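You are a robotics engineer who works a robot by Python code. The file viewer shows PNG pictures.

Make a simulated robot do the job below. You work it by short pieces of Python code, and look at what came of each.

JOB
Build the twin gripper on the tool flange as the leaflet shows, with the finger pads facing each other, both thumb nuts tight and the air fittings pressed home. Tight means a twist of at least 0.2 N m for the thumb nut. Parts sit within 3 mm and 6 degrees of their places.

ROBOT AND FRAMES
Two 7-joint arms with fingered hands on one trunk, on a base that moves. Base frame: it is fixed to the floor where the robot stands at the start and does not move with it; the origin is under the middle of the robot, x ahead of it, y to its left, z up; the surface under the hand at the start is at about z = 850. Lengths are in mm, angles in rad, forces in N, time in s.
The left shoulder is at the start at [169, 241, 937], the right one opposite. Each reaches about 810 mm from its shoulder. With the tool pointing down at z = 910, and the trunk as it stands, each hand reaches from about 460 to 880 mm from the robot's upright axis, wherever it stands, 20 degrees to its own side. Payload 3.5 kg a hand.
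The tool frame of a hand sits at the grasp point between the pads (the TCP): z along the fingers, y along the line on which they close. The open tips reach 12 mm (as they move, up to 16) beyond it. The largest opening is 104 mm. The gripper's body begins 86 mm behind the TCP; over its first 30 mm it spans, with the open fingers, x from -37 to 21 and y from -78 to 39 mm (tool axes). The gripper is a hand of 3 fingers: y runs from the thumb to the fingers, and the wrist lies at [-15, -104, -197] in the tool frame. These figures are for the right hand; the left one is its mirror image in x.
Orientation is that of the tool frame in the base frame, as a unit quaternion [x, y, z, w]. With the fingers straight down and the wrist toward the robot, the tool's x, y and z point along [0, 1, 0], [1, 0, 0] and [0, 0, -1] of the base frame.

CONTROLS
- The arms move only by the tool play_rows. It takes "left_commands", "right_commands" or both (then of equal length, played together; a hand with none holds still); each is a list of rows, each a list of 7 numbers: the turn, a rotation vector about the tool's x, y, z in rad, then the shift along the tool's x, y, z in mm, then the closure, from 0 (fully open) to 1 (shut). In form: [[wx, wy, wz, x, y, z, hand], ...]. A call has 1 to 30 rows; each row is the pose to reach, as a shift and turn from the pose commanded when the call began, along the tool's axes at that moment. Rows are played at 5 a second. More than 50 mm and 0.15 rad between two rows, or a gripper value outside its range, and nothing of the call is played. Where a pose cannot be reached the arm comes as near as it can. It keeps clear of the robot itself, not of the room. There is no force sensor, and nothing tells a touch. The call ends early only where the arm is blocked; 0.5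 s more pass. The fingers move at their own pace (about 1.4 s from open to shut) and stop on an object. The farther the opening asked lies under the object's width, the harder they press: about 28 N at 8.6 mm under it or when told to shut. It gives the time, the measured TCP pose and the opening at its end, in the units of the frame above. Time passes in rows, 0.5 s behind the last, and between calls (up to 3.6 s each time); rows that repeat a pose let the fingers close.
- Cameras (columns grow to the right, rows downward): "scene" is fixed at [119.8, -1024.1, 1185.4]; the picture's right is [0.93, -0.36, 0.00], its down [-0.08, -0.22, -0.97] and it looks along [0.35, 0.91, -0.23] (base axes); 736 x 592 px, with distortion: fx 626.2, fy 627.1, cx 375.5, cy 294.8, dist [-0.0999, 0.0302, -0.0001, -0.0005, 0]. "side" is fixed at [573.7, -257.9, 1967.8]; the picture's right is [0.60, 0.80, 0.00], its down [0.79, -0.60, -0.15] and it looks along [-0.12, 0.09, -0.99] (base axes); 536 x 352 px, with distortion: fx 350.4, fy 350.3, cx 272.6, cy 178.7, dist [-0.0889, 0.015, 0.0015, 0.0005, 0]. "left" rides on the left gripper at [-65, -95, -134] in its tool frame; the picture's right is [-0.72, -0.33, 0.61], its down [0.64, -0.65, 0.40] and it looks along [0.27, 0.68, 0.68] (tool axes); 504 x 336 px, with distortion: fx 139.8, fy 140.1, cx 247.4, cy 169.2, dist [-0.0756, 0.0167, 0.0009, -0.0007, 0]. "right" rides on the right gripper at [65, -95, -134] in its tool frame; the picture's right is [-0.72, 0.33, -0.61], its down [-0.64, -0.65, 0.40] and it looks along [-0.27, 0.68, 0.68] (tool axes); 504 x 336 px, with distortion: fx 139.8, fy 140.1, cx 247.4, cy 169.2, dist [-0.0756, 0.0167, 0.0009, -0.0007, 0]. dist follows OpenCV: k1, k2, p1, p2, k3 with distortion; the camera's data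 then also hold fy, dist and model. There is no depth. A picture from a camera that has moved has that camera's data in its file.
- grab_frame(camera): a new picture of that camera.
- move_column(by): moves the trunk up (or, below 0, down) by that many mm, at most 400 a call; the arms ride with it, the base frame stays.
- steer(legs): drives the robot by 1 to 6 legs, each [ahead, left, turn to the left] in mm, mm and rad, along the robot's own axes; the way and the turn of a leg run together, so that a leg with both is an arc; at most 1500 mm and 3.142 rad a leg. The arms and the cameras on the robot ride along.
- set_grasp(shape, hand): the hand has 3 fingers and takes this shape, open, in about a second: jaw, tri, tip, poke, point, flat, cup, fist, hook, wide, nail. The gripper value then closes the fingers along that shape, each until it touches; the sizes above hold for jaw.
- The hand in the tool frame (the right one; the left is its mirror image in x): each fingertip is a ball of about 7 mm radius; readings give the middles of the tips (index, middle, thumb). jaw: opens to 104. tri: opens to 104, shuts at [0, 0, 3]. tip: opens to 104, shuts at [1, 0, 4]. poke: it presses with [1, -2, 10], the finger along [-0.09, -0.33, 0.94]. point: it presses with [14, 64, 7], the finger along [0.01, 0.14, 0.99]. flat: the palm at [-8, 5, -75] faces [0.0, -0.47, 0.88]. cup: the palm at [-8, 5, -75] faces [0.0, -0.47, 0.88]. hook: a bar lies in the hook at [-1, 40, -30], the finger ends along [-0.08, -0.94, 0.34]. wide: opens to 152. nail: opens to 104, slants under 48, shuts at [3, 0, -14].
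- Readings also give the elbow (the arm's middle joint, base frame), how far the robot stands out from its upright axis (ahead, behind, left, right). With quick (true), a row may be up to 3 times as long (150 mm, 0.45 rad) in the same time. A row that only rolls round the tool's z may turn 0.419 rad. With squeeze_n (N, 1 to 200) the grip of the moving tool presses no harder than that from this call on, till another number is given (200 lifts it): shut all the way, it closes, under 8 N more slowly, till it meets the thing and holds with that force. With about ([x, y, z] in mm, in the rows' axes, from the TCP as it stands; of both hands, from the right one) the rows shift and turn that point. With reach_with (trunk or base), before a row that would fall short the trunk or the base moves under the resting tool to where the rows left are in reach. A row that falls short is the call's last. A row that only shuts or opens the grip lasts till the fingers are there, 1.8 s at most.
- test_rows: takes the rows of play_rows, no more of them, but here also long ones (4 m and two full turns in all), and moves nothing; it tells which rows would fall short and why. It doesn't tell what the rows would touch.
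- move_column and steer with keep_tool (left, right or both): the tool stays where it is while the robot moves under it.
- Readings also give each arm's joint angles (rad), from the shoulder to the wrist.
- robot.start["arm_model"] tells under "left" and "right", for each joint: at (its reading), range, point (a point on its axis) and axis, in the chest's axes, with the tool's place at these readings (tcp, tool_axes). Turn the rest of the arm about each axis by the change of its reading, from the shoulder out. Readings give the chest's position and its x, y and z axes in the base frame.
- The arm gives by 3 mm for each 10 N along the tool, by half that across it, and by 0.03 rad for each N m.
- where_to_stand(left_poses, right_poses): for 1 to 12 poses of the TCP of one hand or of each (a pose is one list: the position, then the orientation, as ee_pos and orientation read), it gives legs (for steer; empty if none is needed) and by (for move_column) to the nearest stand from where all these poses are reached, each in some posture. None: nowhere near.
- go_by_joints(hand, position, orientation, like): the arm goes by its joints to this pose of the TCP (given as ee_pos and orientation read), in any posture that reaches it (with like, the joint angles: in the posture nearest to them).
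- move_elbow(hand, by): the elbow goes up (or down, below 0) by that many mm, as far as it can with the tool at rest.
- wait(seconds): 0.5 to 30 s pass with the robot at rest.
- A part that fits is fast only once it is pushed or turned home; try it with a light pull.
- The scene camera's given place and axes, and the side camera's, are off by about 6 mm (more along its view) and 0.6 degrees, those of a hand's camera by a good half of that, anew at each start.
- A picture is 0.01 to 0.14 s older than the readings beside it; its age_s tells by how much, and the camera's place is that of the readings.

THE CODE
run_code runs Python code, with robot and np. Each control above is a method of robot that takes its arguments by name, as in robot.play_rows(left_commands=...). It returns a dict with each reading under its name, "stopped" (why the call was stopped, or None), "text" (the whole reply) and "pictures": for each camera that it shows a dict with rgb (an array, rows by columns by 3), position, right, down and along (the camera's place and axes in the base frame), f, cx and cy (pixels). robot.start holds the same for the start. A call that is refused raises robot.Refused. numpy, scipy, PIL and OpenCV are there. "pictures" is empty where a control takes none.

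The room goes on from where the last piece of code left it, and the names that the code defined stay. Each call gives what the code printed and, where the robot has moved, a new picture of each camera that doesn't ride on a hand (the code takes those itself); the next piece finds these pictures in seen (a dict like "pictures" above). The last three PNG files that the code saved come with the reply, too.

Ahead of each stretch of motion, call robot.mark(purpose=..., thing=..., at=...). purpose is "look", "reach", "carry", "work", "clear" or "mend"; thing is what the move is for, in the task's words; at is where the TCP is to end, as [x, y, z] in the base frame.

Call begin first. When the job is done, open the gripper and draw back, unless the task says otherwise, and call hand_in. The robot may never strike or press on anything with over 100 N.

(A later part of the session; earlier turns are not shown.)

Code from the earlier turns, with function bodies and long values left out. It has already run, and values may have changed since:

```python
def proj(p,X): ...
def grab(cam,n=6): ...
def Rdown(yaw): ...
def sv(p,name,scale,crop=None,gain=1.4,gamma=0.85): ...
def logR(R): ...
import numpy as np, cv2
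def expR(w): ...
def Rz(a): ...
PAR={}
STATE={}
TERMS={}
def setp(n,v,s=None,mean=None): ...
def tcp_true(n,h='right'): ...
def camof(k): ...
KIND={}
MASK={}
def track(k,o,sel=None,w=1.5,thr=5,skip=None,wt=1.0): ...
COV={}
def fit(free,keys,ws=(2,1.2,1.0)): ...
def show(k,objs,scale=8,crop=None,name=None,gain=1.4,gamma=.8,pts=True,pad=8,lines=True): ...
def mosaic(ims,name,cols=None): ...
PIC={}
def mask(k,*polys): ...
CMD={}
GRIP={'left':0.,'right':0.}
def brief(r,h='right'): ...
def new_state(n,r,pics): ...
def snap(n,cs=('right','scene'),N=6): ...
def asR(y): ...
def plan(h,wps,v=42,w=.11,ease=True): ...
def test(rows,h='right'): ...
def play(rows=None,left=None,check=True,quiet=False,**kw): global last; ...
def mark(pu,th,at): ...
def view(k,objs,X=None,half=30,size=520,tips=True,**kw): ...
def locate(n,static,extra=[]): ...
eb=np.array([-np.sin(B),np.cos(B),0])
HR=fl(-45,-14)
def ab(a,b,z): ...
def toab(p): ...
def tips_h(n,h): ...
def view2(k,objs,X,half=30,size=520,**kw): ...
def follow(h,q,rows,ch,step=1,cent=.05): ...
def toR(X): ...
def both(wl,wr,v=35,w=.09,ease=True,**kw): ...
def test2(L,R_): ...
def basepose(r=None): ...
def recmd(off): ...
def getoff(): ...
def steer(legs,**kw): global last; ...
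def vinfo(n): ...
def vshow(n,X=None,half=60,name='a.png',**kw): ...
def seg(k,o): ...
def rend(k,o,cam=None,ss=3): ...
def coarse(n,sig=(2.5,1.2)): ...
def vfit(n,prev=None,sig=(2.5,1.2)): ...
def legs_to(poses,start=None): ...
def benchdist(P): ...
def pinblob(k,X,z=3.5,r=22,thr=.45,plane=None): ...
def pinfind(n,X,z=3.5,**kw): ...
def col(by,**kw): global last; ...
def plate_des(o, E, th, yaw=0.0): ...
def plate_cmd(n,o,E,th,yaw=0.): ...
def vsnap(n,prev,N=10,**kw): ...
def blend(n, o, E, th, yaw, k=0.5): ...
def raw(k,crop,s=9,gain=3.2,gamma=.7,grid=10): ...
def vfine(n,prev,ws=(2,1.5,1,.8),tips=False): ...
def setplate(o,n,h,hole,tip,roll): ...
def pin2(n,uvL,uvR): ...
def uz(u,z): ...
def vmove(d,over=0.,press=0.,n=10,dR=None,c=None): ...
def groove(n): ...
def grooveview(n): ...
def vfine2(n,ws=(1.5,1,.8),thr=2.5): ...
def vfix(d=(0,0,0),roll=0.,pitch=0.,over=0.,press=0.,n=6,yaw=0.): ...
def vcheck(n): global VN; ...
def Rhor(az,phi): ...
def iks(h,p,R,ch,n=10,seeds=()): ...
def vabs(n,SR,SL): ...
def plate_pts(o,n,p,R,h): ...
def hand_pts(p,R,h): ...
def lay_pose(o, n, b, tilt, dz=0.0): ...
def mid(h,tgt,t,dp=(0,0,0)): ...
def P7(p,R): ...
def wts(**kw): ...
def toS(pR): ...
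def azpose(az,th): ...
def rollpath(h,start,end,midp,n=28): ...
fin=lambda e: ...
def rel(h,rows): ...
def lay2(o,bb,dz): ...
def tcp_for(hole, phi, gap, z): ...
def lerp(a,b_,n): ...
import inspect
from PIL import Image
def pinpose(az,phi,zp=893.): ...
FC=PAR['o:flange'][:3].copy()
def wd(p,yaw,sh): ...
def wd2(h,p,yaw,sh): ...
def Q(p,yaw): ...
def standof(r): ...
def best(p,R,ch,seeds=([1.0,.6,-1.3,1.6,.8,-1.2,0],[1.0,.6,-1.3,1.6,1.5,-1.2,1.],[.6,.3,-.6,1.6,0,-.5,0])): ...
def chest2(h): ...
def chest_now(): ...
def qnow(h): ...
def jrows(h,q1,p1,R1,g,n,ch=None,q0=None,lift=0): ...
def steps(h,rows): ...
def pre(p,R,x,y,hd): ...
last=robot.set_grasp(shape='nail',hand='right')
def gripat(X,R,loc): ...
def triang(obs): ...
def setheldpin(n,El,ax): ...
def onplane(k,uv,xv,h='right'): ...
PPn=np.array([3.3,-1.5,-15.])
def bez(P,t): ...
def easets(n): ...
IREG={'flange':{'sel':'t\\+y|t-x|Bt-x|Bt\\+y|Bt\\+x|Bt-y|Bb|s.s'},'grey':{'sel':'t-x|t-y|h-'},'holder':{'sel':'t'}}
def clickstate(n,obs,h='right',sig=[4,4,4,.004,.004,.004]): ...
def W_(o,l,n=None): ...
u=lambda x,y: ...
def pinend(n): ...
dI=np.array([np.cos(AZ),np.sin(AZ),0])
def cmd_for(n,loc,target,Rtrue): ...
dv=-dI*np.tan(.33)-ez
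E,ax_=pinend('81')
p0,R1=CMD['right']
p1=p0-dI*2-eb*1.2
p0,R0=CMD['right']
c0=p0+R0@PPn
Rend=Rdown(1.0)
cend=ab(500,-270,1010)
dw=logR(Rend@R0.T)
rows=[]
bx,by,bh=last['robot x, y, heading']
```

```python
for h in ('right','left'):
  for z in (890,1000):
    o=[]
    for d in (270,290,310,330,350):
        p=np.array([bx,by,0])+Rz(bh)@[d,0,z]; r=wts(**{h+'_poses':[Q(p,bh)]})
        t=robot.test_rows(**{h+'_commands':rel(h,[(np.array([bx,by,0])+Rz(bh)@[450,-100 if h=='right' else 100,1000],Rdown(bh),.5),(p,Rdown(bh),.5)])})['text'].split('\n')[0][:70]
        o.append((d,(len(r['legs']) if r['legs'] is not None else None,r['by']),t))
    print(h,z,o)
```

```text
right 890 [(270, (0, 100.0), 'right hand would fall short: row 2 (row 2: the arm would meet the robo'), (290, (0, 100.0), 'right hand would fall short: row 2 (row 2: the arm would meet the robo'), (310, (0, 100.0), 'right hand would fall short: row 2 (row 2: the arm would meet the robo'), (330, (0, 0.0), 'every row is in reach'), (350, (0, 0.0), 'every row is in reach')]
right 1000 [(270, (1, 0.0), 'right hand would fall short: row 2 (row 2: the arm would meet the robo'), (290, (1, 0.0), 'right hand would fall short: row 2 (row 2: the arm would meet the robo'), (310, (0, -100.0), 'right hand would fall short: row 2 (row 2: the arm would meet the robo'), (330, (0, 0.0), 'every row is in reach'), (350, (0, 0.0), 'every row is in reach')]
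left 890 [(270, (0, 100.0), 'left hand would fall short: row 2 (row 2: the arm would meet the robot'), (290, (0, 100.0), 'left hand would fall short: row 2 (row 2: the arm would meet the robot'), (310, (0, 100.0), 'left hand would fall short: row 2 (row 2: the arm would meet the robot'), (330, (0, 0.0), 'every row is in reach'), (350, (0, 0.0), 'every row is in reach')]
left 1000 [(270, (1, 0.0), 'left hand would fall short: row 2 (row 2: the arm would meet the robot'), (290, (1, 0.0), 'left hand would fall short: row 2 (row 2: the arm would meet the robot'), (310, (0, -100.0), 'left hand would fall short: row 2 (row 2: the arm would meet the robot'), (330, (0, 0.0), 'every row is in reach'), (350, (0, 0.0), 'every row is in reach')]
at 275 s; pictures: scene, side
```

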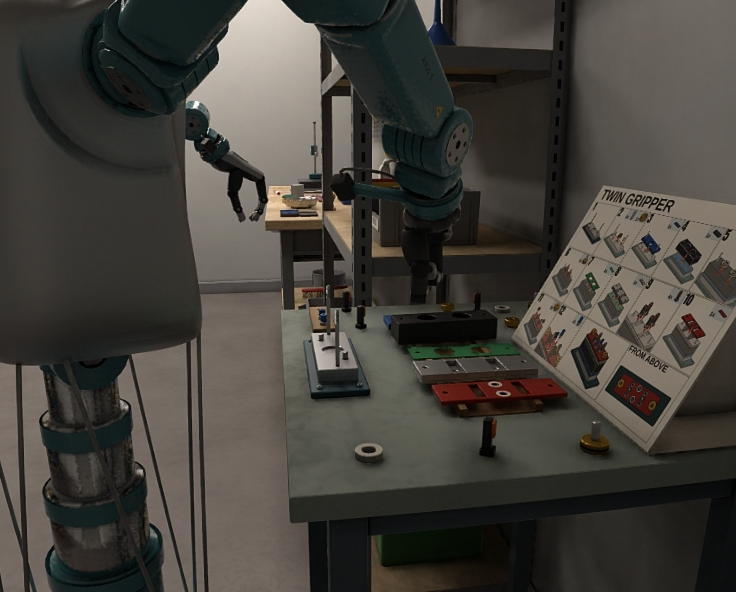

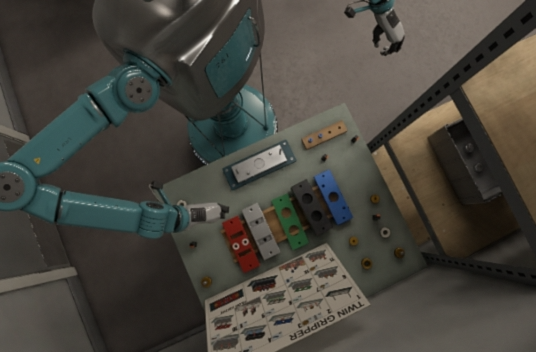

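```python
def snap(n,cs=('right','scene'),N=6):
    new_state(n,last,{c:grab(c,N) for c in cs}); STATE[n]['cmds']=dict(CMD); STATE[n]['cmd']=CMD.get('right'); STATE[n]['grip']=dict(GRIP)
def errh(n,h): return tcp_true(n,h)[0]-STATE[n]['cmds'][h][0]
_mask0=mask
def handmask(k,grow=0):
    n=PIC[k]['state']; h=PIC[k]['cam']; MASK.pop(k,None); cam=camof(k); t=proj(cam,tips_h(n,h))
    if h=='left': t=t.copy(); t[:,0]=494.8-t[:,0]
    mask(k,[(283,135),(300,128),(504,128),(504,336),(370,336),(365,255),(310,205),(290,170)]); m=MASK[k]
    def cap(a,b,r0,r1):
        for s in np.linspace(0,1,25): cv2.circle(m,tuple(np.round(a+(np.array(b)-a)*s).astype(int).tolist()),int(round(r0+(r1-r0)*s+grow)),1,-1)
    cap(t[2],t[2]+[14,6],8,12); cap(t[2]+[14,6],(300,182),12,25); cap(t[0],(290,146),7,12); cap(t[1],(290,165),7,10)
    if h=='left': MASK[k]=np.ascontiguousarray(np.c_[m[:,495::-1],np.zeros((336,8),m.dtype)])
def reg(k,static,w=1.5):
    if PIC[k]['cam'] in('right','left'): handmask(k)
    for o,kw in static.items(): track(k,o,w=w,**kw)
def loc(n,h,static,prev=None,extra=[],ws=(2,1.5,1),sig=[3,3,3,.003,.003,.003],w=2):
    key='n:%s:%s'%(n,h); k=n+h[0].upper()
    if prev is not None: setp(key,PAR['n:%s:%s'%(prev,h)] if isinstance(prev,str) else prev,sig)
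    reg(k,static,w); fit([key]+['o:'+o for o in extra],[(k,o) for o in static],ws=ws); p,R=tcp_true(n,h)
    print('true',n,h,p.round(2),'true-cmd',errh(n,h).round(2),logR(R@STATE[n]['cmds'][h][1].T).round(4),'n',PAR[key].round(3),'sd',COV[key][:3].round(2))
def cmd_for(n,h,locp,target,Rtrue):
    tp,tR=tcp_true(n,h); cp,cR=STATE[n]['cmds'][h]; return np.array(target)-Rtrue@np.array(locp,float)-(tp-cp),Rtrue@tR.T@cR
def pl(h,rows,check=True,**kw):
    r=play(rows,check=check,quiet=True,**kw) if h=='right' else play(None,left=rows,check=check,quiet=True,**kw); brief(last,h); return r
def goh(h,*wps,v=42,w=.11,ease=True,check=True,**kw): return pl(h,plan(h,wps,v,w,ease),check=check,**kw)
def curve(h,ctrl,R1,g,v=40,w=.11,t0=0,t1=1,n=None,g0=None,tg=0):
    """Bezier from the present command through control points; the turn runs between t0 and t1"""
    p0,R0=CMD[h]; P=[p0]+[np.array(c,float) for c in ctrl]; R1=asR(R1); dw=logR(R1@R0.T)
    ts=np.linspace(0,1,200); X=np.array([bez(P,t) for t in ts]); s=np.r_[0,np.cumsum(np.linalg.norm(np.diff(X,axis=0),axis=1))]
    n=n or int(np.ceil(max(s[-1]/v,np.linalg.norm(dw)/w/(t1-t0))))+1; out=[]
    for f in easets(n):
        k=np.clip((f-t0)/(t1-t0),0,1); out.append((bez(P,np.interp(f*s[-1],s,ts)),expR(dw*k)@R0,g if f>=tg else GRIP[h]))
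    return out
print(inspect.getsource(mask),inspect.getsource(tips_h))
xC,yC,_=ab(62,-125,0); hdC=-0.21
pL,RL=pre(ab(520,10,1010),Rdown(-.35),xC,yC,hdC)
mark('reach','brass centring ring',[839,-92,900])
pl('left',curve('left',[pL],RL,.5))
legs,path=legs_to([(xC,yC,hdC)]); print(legs); steer(legs)
```

```text
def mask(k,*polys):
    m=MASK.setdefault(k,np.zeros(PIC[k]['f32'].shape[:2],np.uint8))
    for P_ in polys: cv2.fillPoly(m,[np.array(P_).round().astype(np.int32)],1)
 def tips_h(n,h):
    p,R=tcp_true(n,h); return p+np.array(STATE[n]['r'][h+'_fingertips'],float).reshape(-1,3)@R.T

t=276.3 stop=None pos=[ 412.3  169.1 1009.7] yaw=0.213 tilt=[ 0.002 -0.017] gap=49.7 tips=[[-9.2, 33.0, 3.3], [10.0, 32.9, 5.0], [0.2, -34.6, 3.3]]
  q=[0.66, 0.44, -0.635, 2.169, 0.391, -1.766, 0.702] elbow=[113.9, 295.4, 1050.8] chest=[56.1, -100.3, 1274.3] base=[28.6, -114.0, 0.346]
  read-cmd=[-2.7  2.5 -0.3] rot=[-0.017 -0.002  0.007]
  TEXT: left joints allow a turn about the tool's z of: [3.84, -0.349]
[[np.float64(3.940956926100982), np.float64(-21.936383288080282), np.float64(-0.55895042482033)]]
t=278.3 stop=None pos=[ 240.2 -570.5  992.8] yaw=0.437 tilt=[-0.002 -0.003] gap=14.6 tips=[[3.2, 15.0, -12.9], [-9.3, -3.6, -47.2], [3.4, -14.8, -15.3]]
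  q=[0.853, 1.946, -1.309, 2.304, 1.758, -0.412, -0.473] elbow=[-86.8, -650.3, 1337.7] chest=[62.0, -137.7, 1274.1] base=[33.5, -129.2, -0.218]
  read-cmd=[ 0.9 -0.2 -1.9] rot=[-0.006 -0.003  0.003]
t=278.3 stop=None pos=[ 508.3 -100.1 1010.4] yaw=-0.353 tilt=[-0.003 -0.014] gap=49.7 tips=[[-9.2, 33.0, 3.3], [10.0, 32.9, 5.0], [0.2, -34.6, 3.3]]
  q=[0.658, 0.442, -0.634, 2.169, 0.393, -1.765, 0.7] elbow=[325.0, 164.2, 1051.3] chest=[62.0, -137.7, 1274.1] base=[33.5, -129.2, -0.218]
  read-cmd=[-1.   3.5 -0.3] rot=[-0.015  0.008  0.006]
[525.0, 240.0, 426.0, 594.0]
at 278 s; pictures: scene, side
```

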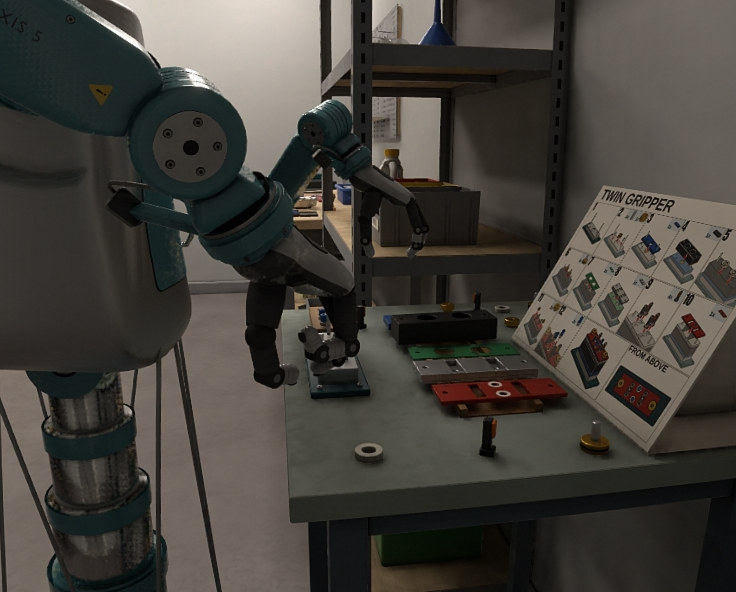

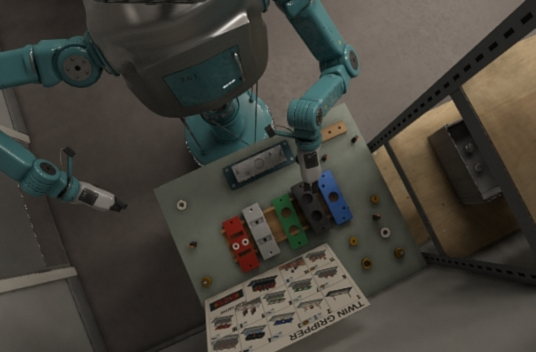

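```python
last=robot.move_elbow(hand='left',by=290); brief(last,'left')
L=curve('left',[ab(690,70,975)],Rdown(-.3),.5,v=30); R_=curve('right',[[440,-540,1020]],Rdown(.3),.86,n=len(L))
print(steps('left',L),steps('right',R_),test2(L,R_))
play(R_,left=L,check=False); brief(last,'left')
snap('84',('left','scene','side'))
Image.fromarray(sv(PIC['84L'],None,3.5,(100,20,440,320),1.2)).save('a.png')
```

```text
t=280.7 stop=None pos=[ 508.3 -100.1 1010.6] yaw=-0.353 tilt=[-0.004 -0.015] gap=49.7 tips=[[-9.2, 33.0, 3.3], [10.0, 32.9, 5.0], [0.2, -34.6, 3.3]]
  q=[1.977, 0.656, -2.19, 2.171, 0.813, -1.016, 1.688] elbow=[407.5, 199.7, 1337.6] chest=[62.0, -137.7, 1274.1] base=[33.6, -129.3, -0.218]
  read-cmd=[-1.   3.5 -0.1] rot=[-0.016  0.009  0.006]
(np.float64(26.438028883962936), np.float64(0.008483404361019268)) (np.float64(29.22528922591156), np.float64(0.019196279236899434)) True
t=283.2 stop=None pos=[ 441.8 -539.9 1018.2] yaw=0.301 tilt=[ 0.003 -0.012] gap=14.6 tips=[[3.2, 15.0, -12.9], [-9.3, -3.6, -47.2], [3.4, -14.8, -15.3]]
  q=[1.025, 1.222, -1.0, 1.925, 1.272, -0.976, 0.145] elbow=[79.3, -669.5, 1209.5] chest=[61.8, -139.7, 1272.2] base=[33.5, -129.3, -0.218]
  read-cmd=[ 1.8  0.1 -1.8] rot=[-0.012 -0.003  0.001]
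  TEXT: left joints allow a turn about the tool's z of: [0.175, -1.571] | right joints allow a turn about the tool's z of: [2.793, -2.967]
t=283.2 stop=None pos=[687.4 -74.7 973.1] yaw=-0.294 tilt=[-0.008 -0.016] gap=49.7 tips=[[-9.2, 33.0, 3.3], [10.0, 32.9, 5.0], [0.2, -34.6, 3.3]]
  q=[1.784, 0.531, -2.154, 1.367, 1.182, -0.654, 1.089] elbow=[427.8, 162.8, 1291.6] chest=[61.8, -139.7, 1272.2] base=[33.5, -129.3, -0.218]
  read-cmd=[-1.7  3.7 -1.9] rot=[-0.016  0.008  0.006]
  TEXT: left joints allow a turn about the tool's z of: [0.175, -1.571] | right joints allow a turn about the tool's z of: [2.793, -2.967]
at 283 s; pictures: scene, side, a.png
```

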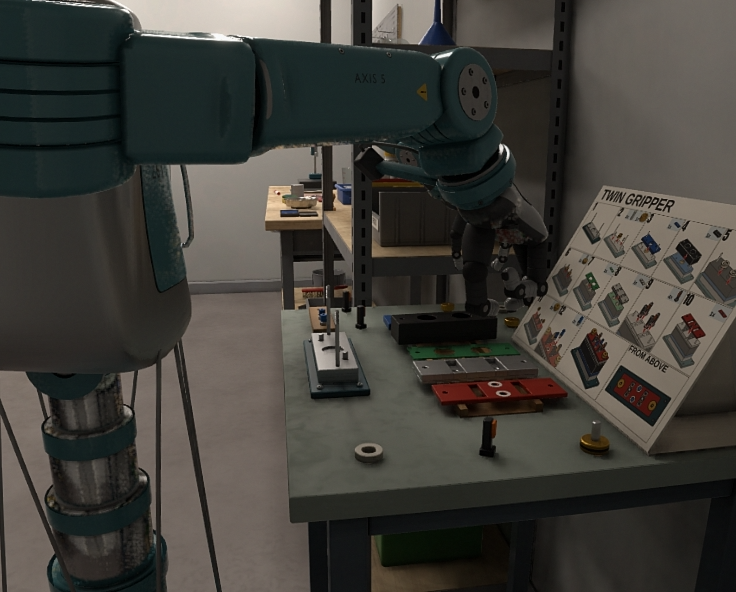

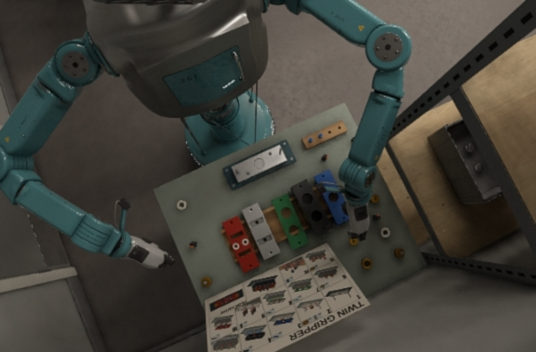

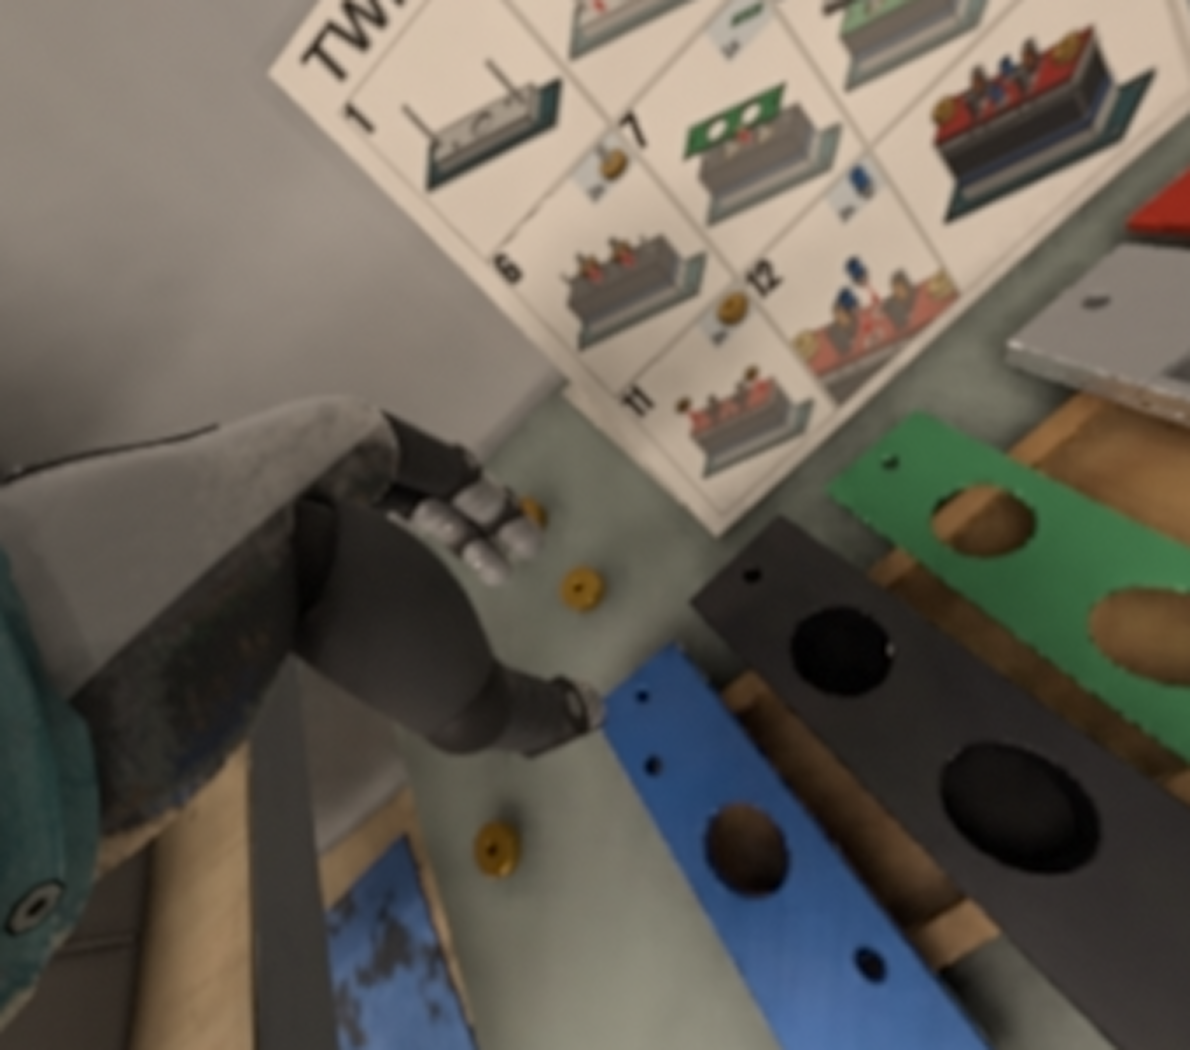

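```python
col(-245,keep_tool='both')
CR=PAR['o:cring'][:3].copy()
rows=curve('left',[ab(800,85,965),[CR[0],CR[1],905]],Rdown(-.3),.5,v=30)
ch=chest_now(); f=follow('left',qnow('left'),rows,ch,cent=0)
for r,o in zip(rows,f): print(toab(r[0]),toab(o[3]),o[0].round(2),round(o[1],1))
print(test(rows+[(np.r_[CR[:2],862],Rdown(-.3),.5)],'left'))
```

```text
dz -242.4000000000001 [-123.0, 631.0]
t=287.5 stop=None pos=[ 440.3 -538.5 1019. ] yaw=0.301 tilt=[ 0.004 -0.011] gap=14.6 tips=[[3.2, 15.0, -12.9], [-9.3, -3.6, -47.2], [3.4, -14.8, -15.3]]
  q=[1.721, 1.213, -0.639, 2.025, 1.672, -1.676, 0.288] elbow=[171.3, -693.3, 1024.7] chest=[142.7, -156.9, 1029.8] base=[33.5, -129.3, -0.218]
  read-cmd=[ 0.3  1.5 -1. ] rot=[-0.011 -0.004  0.001]
t=287.5 stop=None pos=[685.4 -75.2 975.1] yaw=-0.294 tilt=[-0.006 -0.019] gap=49.7 tips=[[-9.2, 33.0, 3.3], [10.0, 32.9, 5.0], [0.2, -34.6, 3.3]]
  q=[2.522, 0.745, -1.951, 1.731, 1.539, -1.141, 0.932] elbow=[447.2, 212.9, 1159.2] chest=[142.7, -156.9, 1029.8] base=[33.5, -129.3, -0.218]
  read-cmd=[-3.7  3.2  0.1] rot=[-0.019  0.006  0.006]
[693.0, 240.0, 499.0, 591.0]
[704.   71.9 973.5] [ 401.1  291.1 1157.4] [ 2.5   0.7  -1.95  1.65  1.54 -1.13  0.89] 0.0
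[731.9  75.6 968.8] [ 414.4  278.5 1151.5] [ 2.45  0.65 -1.95  1.52  1.56 -1.1   0.81] 0.0
[759.3  79.2 961.5] [ 428.2  264.4 1143.5] [ 2.39  0.6  -1.94  1.38  1.58 -1.07  0.73] 0.0
[785.5  82.5 950.9] [ 442.1  248.8 1132.8] [ 2.33  0.54 -1.94  1.23  1.6  -1.04  0.64] 0.0
[809.6  85.4 936. ] [ 455.6  231.9 1119.3] [ 2.27  0.48 -1.93  1.09  1.63 -1.01  0.56] 0.0
[830.2  87.6 916.5] [ 467.5  215.  1103.1] [ 2.2   0.42 -1.91  0.94  1.65 -0.98  0.47] 0.0
[838.6  88.3 905. ] [ 472.5  207.1 1094.3] [ 2.17  0.39 -1.91  0.88  1.66 -0.97  0.44] 0.0
True
at 288 s; pictures: scene, side
```

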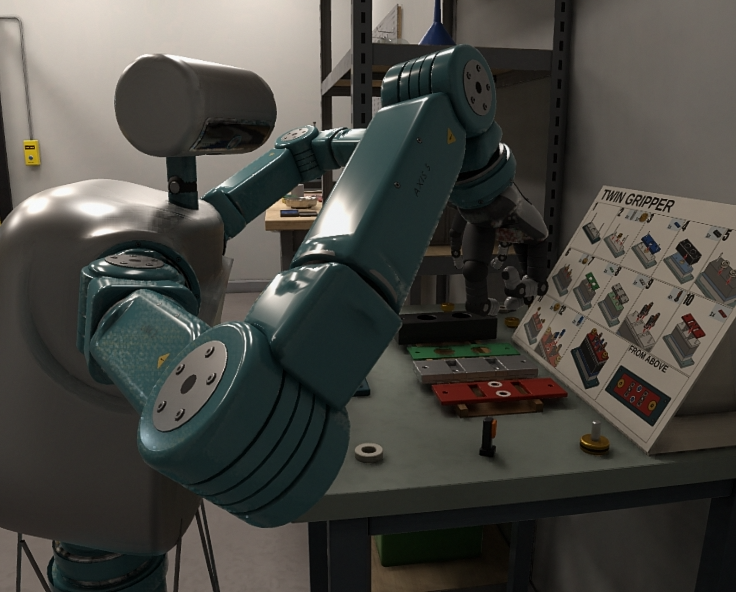

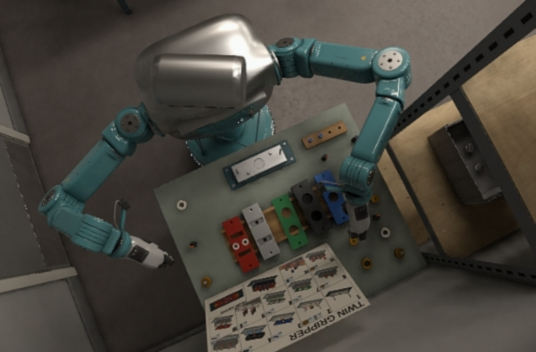

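```python
last=robot.move_elbow(hand='left',by=70); brief(last,'left')
f=follow('left',qnow('left'),rows,chest_now(),cent=0)
for r,o in zip(rows,f): print(toab(o[3]),round(np.hypot(*(toab(o[3])[:2]-[490,275]))),o[0].round(2))
```

```text
t=288.6 stop=None pos=[685.9 -75.1 973.8] yaw=-0.294 tilt=[-0.009 -0.014] gap=49.7 tips=[[-9.2, 33.0, 3.3], [10.0, 32.9, 5.0], [0.2, -34.6, 3.3]]
  q=[2.827, 0.578, -2.409, 1.731, 1.812, -0.833, 0.892] elbow=[411.4, 179.6, 1223.6] chest=[143.6, -158.2, 1027.8] base=[33.5, -129.3, -0.218]
  read-cmd=[-3.2  3.3 -1.2] rot=[-0.014  0.009  0.006]
[ 376.5  255.7 1218.4] 115 [ 2.79  0.54 -2.4   1.66  1.82 -0.84  0.85]
[ 394.4  246.6 1206.8] 100 [ 2.71  0.51 -2.37  1.52  1.86 -0.84  0.76]
[ 412.5  236.3 1192.6] 87 [ 2.62  0.48 -2.35  1.38  1.89 -0.84  0.68]
[ 430.4  224.7 1175.6] 78 [ 2.53  0.44 -2.32  1.24  1.92 -0.84  0.59]
[ 447.3  211.9 1155.7] 76 [ 2.44  0.39 -2.3   1.09  1.95 -0.84  0.51]
[ 462.2  198.9 1133.6] 81 [ 2.35  0.35 -2.27  0.95  1.98 -0.83  0.43]
[ 468.4  192.7 1122.3] 85 [ 2.3   0.33 -2.26  0.89  1.98 -0.82  0.39]
at 289 s; pictures: scene, side
```

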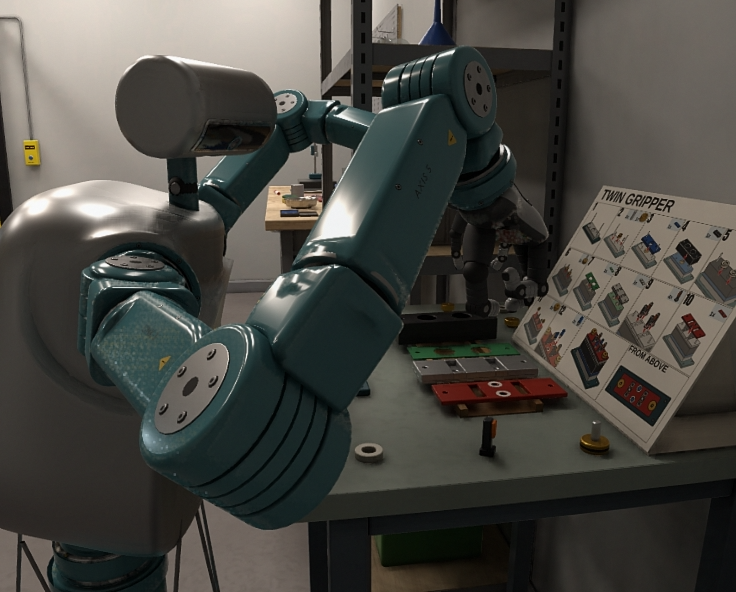

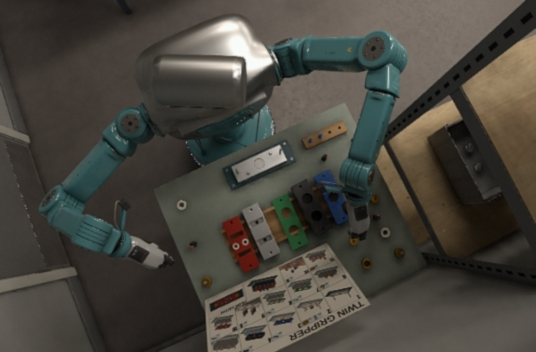

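```python
pl('left',rows[:3]); eb_=toab(np.array(last['left_elbow'])); print(eb_)
if np.hypot(*(eb_[:2]-[490,275]))>72:
    pl('left',rows[3:]); print(toab(np.array(last['left_elbow'])))
    snap('85',('left','scene','side'))
    print(KIND['cring'][0](np.array([50,0,50.])).keys())
    mosaic([show('85L',['cring','nutR','blue','black','green'],4,crop=(170,100,420,330),gain=1.2)],'a.png')
```

```text
t=289.7 stop=None pos=[756.5 -81.1 959.1] yaw=-0.295 tilt=[-0.011 -0.015] gap=49.7 tips=[[-9.2, 33.0, 3.3], [10.0, 32.9, 5.0], [0.2, -34.6, 3.3]]
  q=[2.515, 0.569, -2.14, 1.396, 1.724, -0.958, 0.717] elbow=[465.0, 165.6, 1163.1] chest=[144.0, -156.7, 1026.3] base=[33.5, -129.3, -0.218]
  read-cmd=[-2.2  3.1 -2.4] rot=[-0.015  0.011  0.005]
  TEXT: left joints allow a turn about the tool's z of: [1.222, -1.571]
[ 419.1  260.7 1163.1]
t=290.9 stop=None pos=[834.5 -88.7 902.4] yaw=-0.294 tilt=[-0.008 -0.016] gap=49.4 tips=[[-9.2, 33.0, 3.3], [10.0, 32.9, 5.0], [0.2, -34.6, 3.3]]
  q=[2.231, 0.398, -2.047, 0.918, 1.78, -0.904, 0.447] elbow=[503.6, 105.8, 1105.0] chest=[144.1, -156.5, 1026.3] base=[33.5, -129.3, -0.218]
  read-cmd=[-3.7  3.4 -2.6] rot=[-0.016  0.008  0.006]
  TEXT: left joints allow a turn about the tool's z of: [0.524, -0.873]
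[ 469.6  210.5 1105. ]
dict_keys(['os1', 'os2', 'otn', 'otf', 'obn', 'in'])
at 291 s; pictures: scene, side, a.png
```

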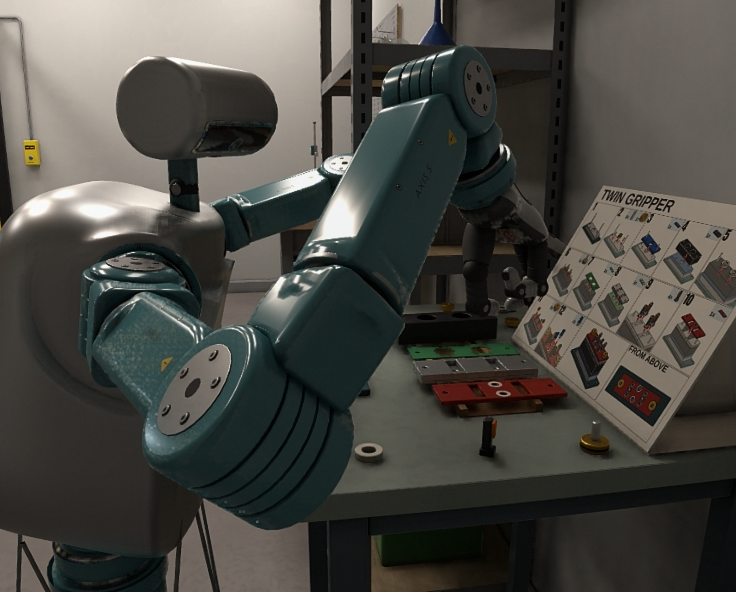

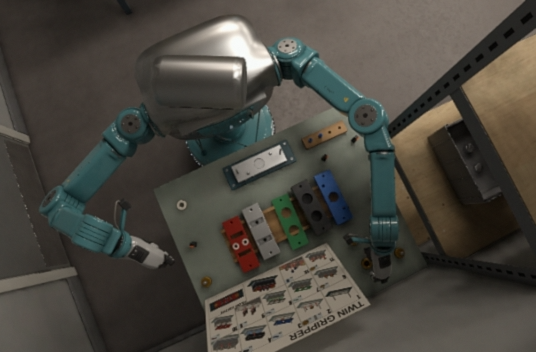

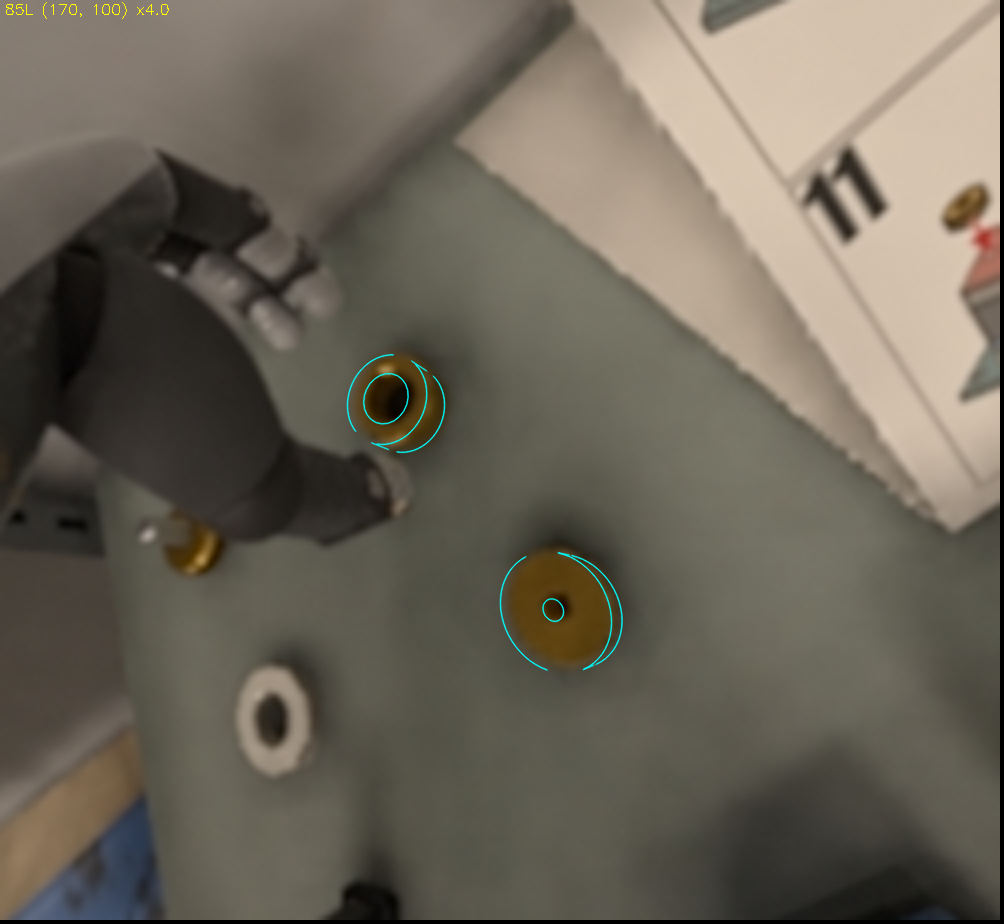

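```python
loc('84','left',{'blue':{'sel':'t|c|h|d'},'black':{'sel':'t|c|h'},'green':{'sel':'t|c|h'},'grey':{'sel':'t|h'}},prev=[0,0,2,0,0,0])
objs2=['cring','nutR','nutL','wrF','pisF','f3','blue','black','green']
setp('n:85:left',PAR['n:84:left'],[3,3,3,.003,.003,.003])
mosaic([show('85L',objs2,3.4,crop=(170,100,504,336),gain=1.2),show('84L',objs2,3.4,crop=(190,100,420,336),gain=1.2)],'a.png')
mosaic([show('72L',objs2,6,crop=(340,100,500,250),gain=1.2),show('83D',objs2,10,crop=(330,170,430,280),gain=1.2)],'b.png')
for kd in('cring','nut','wring','piston','finger','fit'):
    print(kd,{k:(np.round(v[1],1) if not isinstance(v,str) else v) for k,v in list(KIND[kd][0](np.array([500,0,500.])).items())[:0]}); 
import textwrap
print([k for k in KIND]); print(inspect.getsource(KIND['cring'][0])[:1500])
```

```text
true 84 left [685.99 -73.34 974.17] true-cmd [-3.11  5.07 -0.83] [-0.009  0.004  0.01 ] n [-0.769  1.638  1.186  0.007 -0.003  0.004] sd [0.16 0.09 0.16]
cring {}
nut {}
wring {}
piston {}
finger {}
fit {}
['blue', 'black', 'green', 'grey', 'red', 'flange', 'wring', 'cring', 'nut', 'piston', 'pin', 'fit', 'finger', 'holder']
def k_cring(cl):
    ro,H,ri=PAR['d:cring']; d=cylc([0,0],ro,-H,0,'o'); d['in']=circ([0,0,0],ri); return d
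at 291 s; pictures: a.png, b.png
```

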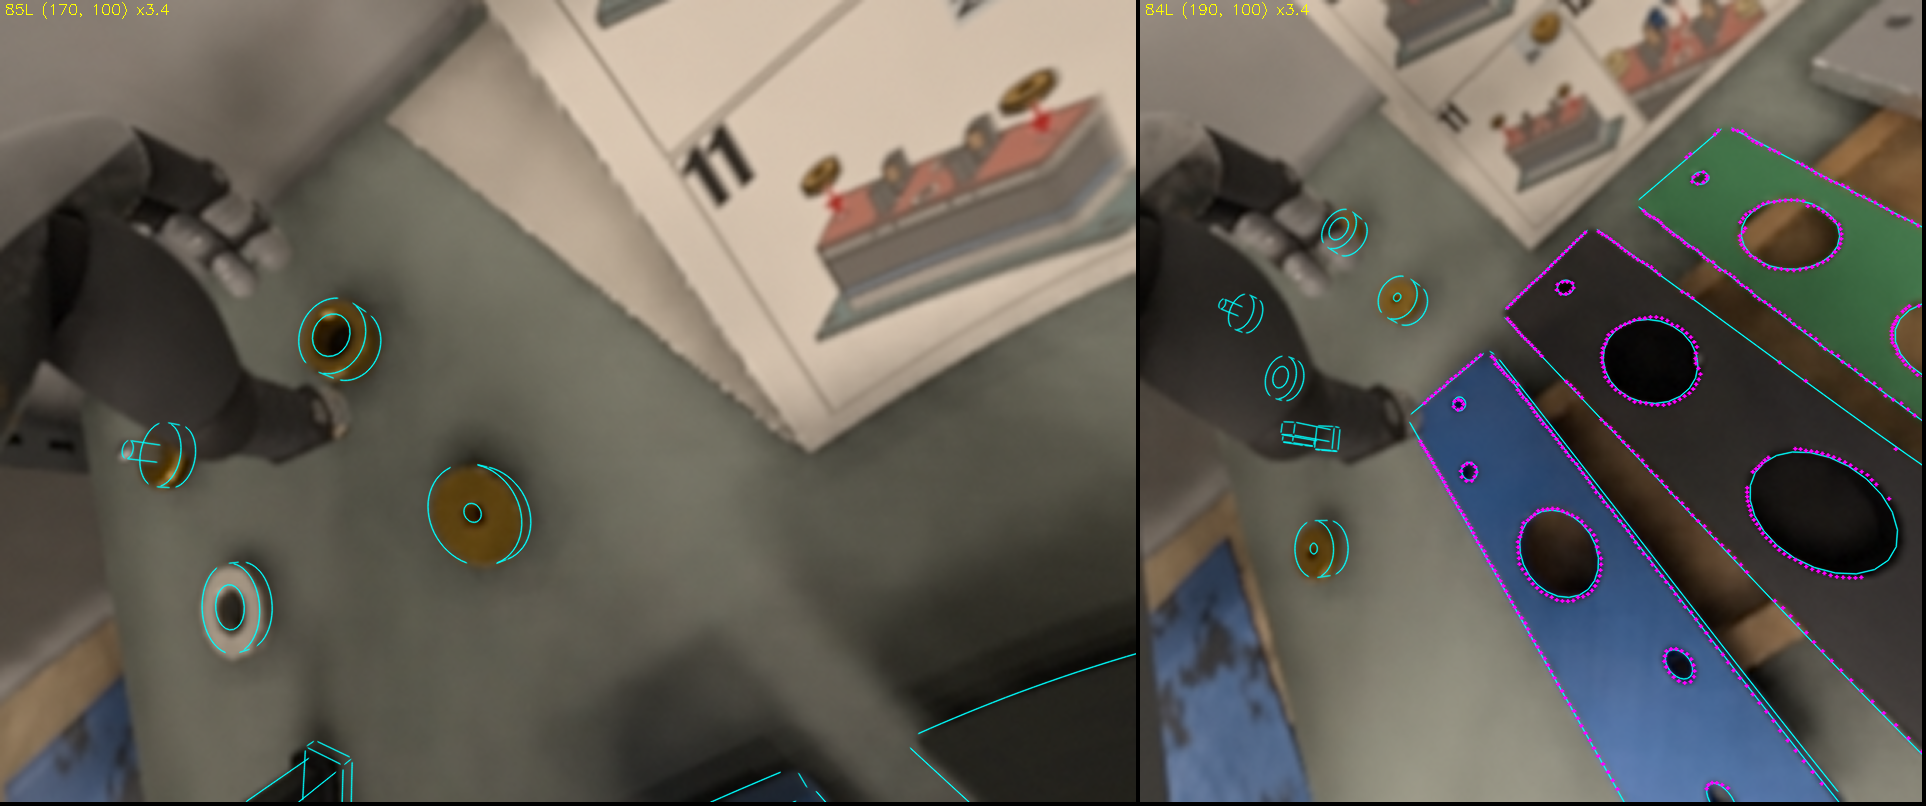

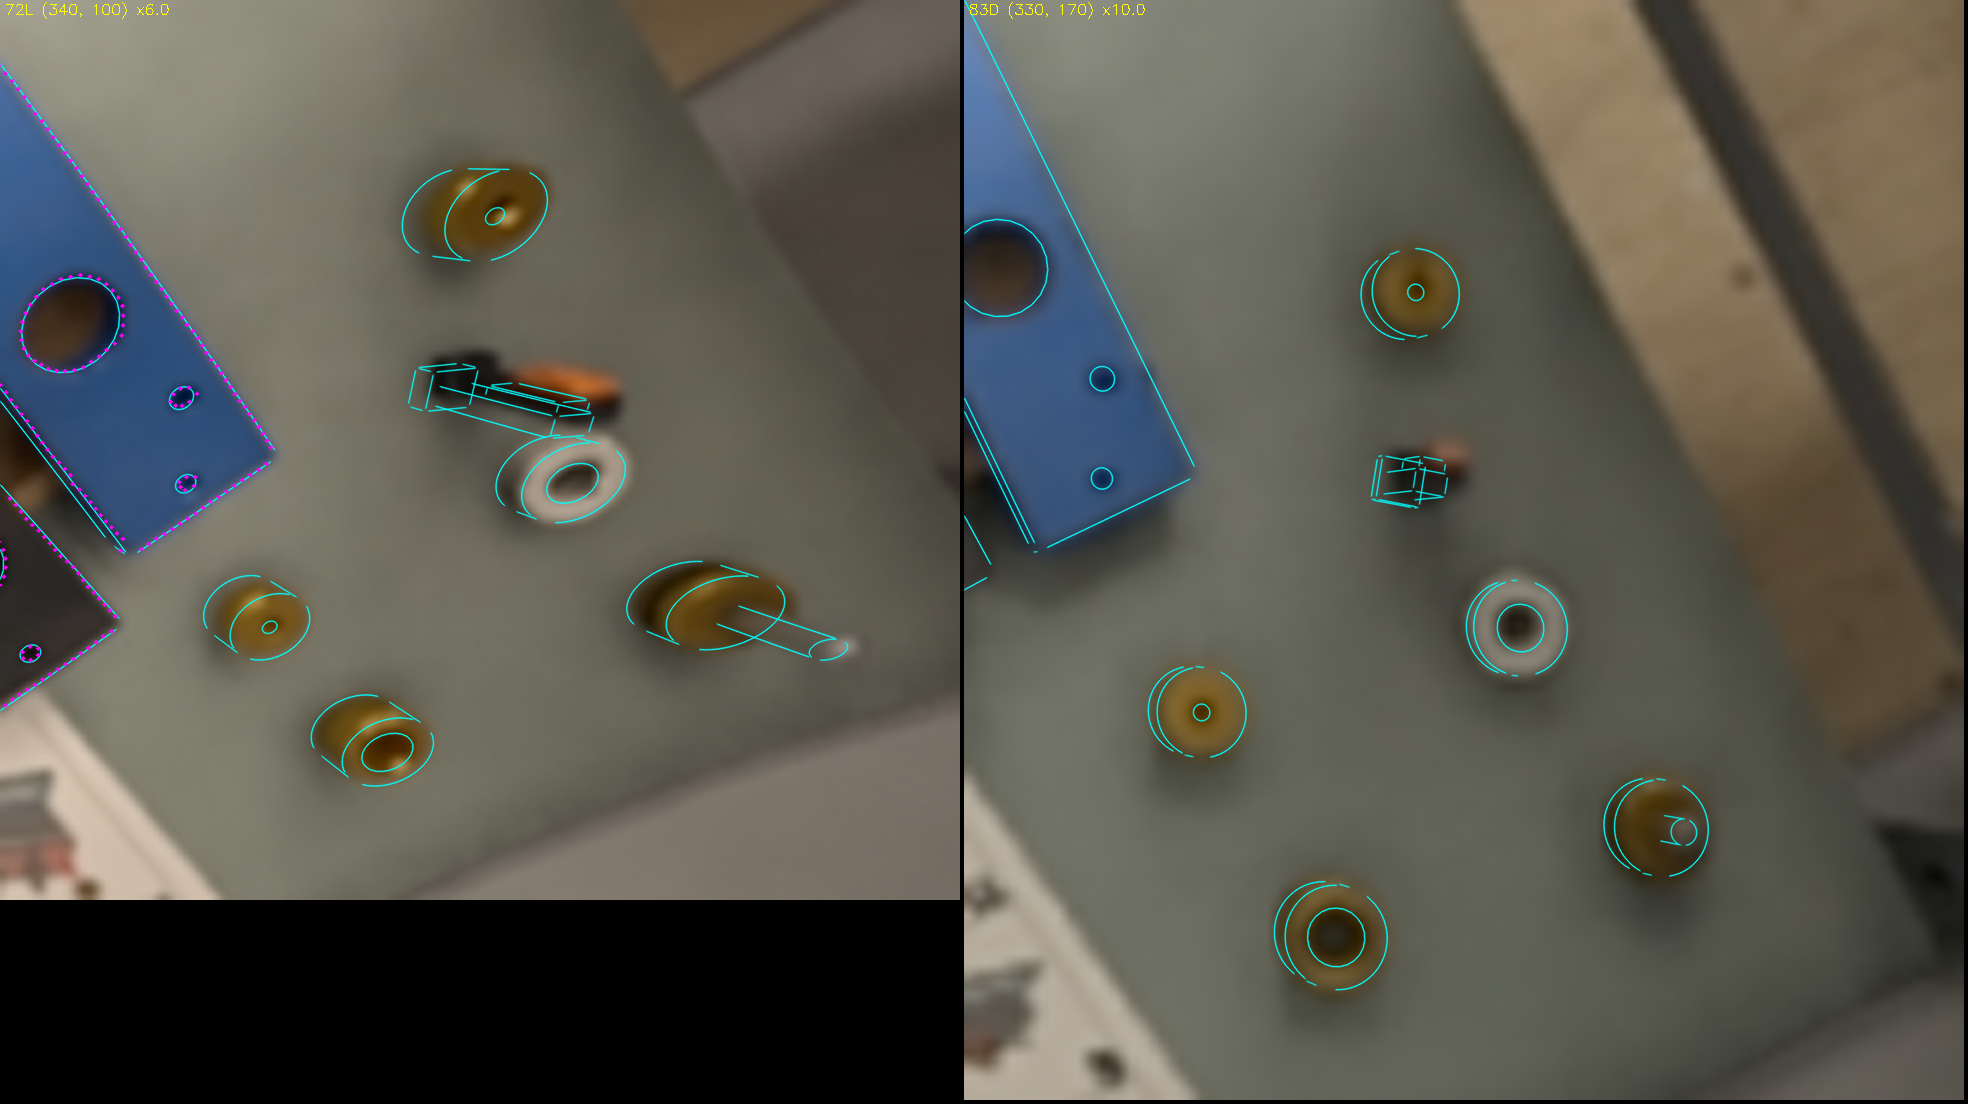

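```python
print({k:PAR[k] for k in PAR if k.startswith('d:') and k[2:] in('cring','nut','wring','piston','finger','fit')})
FAR={'cring':{},'nutR':{'sel':'ot|in'},'wrF':{'sel':'ot|in'},'black':{'sel':'t\\+x|t-y|b'},'blue':{'sel':'t'}}
for o in('cring','nutR','nutL','wrF'):
    for k in [k for k in TERMS if k[1]==o]: del TERMS[k]
    setp('o:'+o,PAR['o:'+o],[1.5,1.5,.7,1e-4,1e-4,1e-4])
keys=[]
for k,os_ in {'83D':('cring','nutR','nutL','wrF'),'72L':('cring','nutR','nutL','wrF'),'84L':('nutR','nutL'),'85L':('cring','nutR','wrF')}.items():
    if k[-1]=='L': handmask(k)
    for o in os_: track(k,o,sel='ot|in' if o!='cring' else None,w=1.5,thr=3); keys.append((k,o))
fit(['o:cring','o:nutR','o:nutL','o:wrF','n:85:left'],keys,ws=(1.5,1.2,1))
for o in('cring','nutR','nutL','wrF'): print(o,PAR['o:'+o][:3],COV['o:'+o][:3].round(2))
print(PAR['n:85:left'],errh('85','left'))
CR=PAR['o:cring'][:3].copy()
mosaic([view2('85L',['cring'],CR,20,600,gain=1.8),view2('85L',[],CR,20,600,gain=2.2,lines=False),view2('72L',[],CR,16,600,gain=2,lines=False),view2('72L',[],PAR['o:nutL'][:3],16,600,gain=2,lines=False),view2('72S',[],PAR['o:nutR'][:3],14,600,gain=2.2,lines=False),view2('72S',[],PAR['o:nutL'][:3],14,600,gain=2.2,lines=False)],'a.png',3)
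```

```text
{'d:wring': array([15. ,  7.5,  8. ]), 'd:piston': array([15., 10.,  4., 30.]), 'd:nut': array([14. , 13.5,  2.6]), 'd:cring': array([16., 14.,  9.]), 'd:fit': array([ 5.959, 11.003,  1.992]), 'd:finger': array([14. , 14. ,  6. ,  7. , 10. , 40. ,  4. ,  8. , 19. , -1.5])}
cring [837.712 -91.101 867.778] [0.32 0.2  0.33]
nutR [758.344 -81.212 866.83 ] [0.31 0.22 0.38]
nutL [696.053  56.868 867.552] [0.38 0.34 0.46]
wrF [799.608  16.168 863.005] [0.31 0.21 0.3 ]
[-0.273  2.167  1.649  0.005 -0.002  0.004] [-4.617  5.883 -1.526]
at 291 s; pictures: a.png
```

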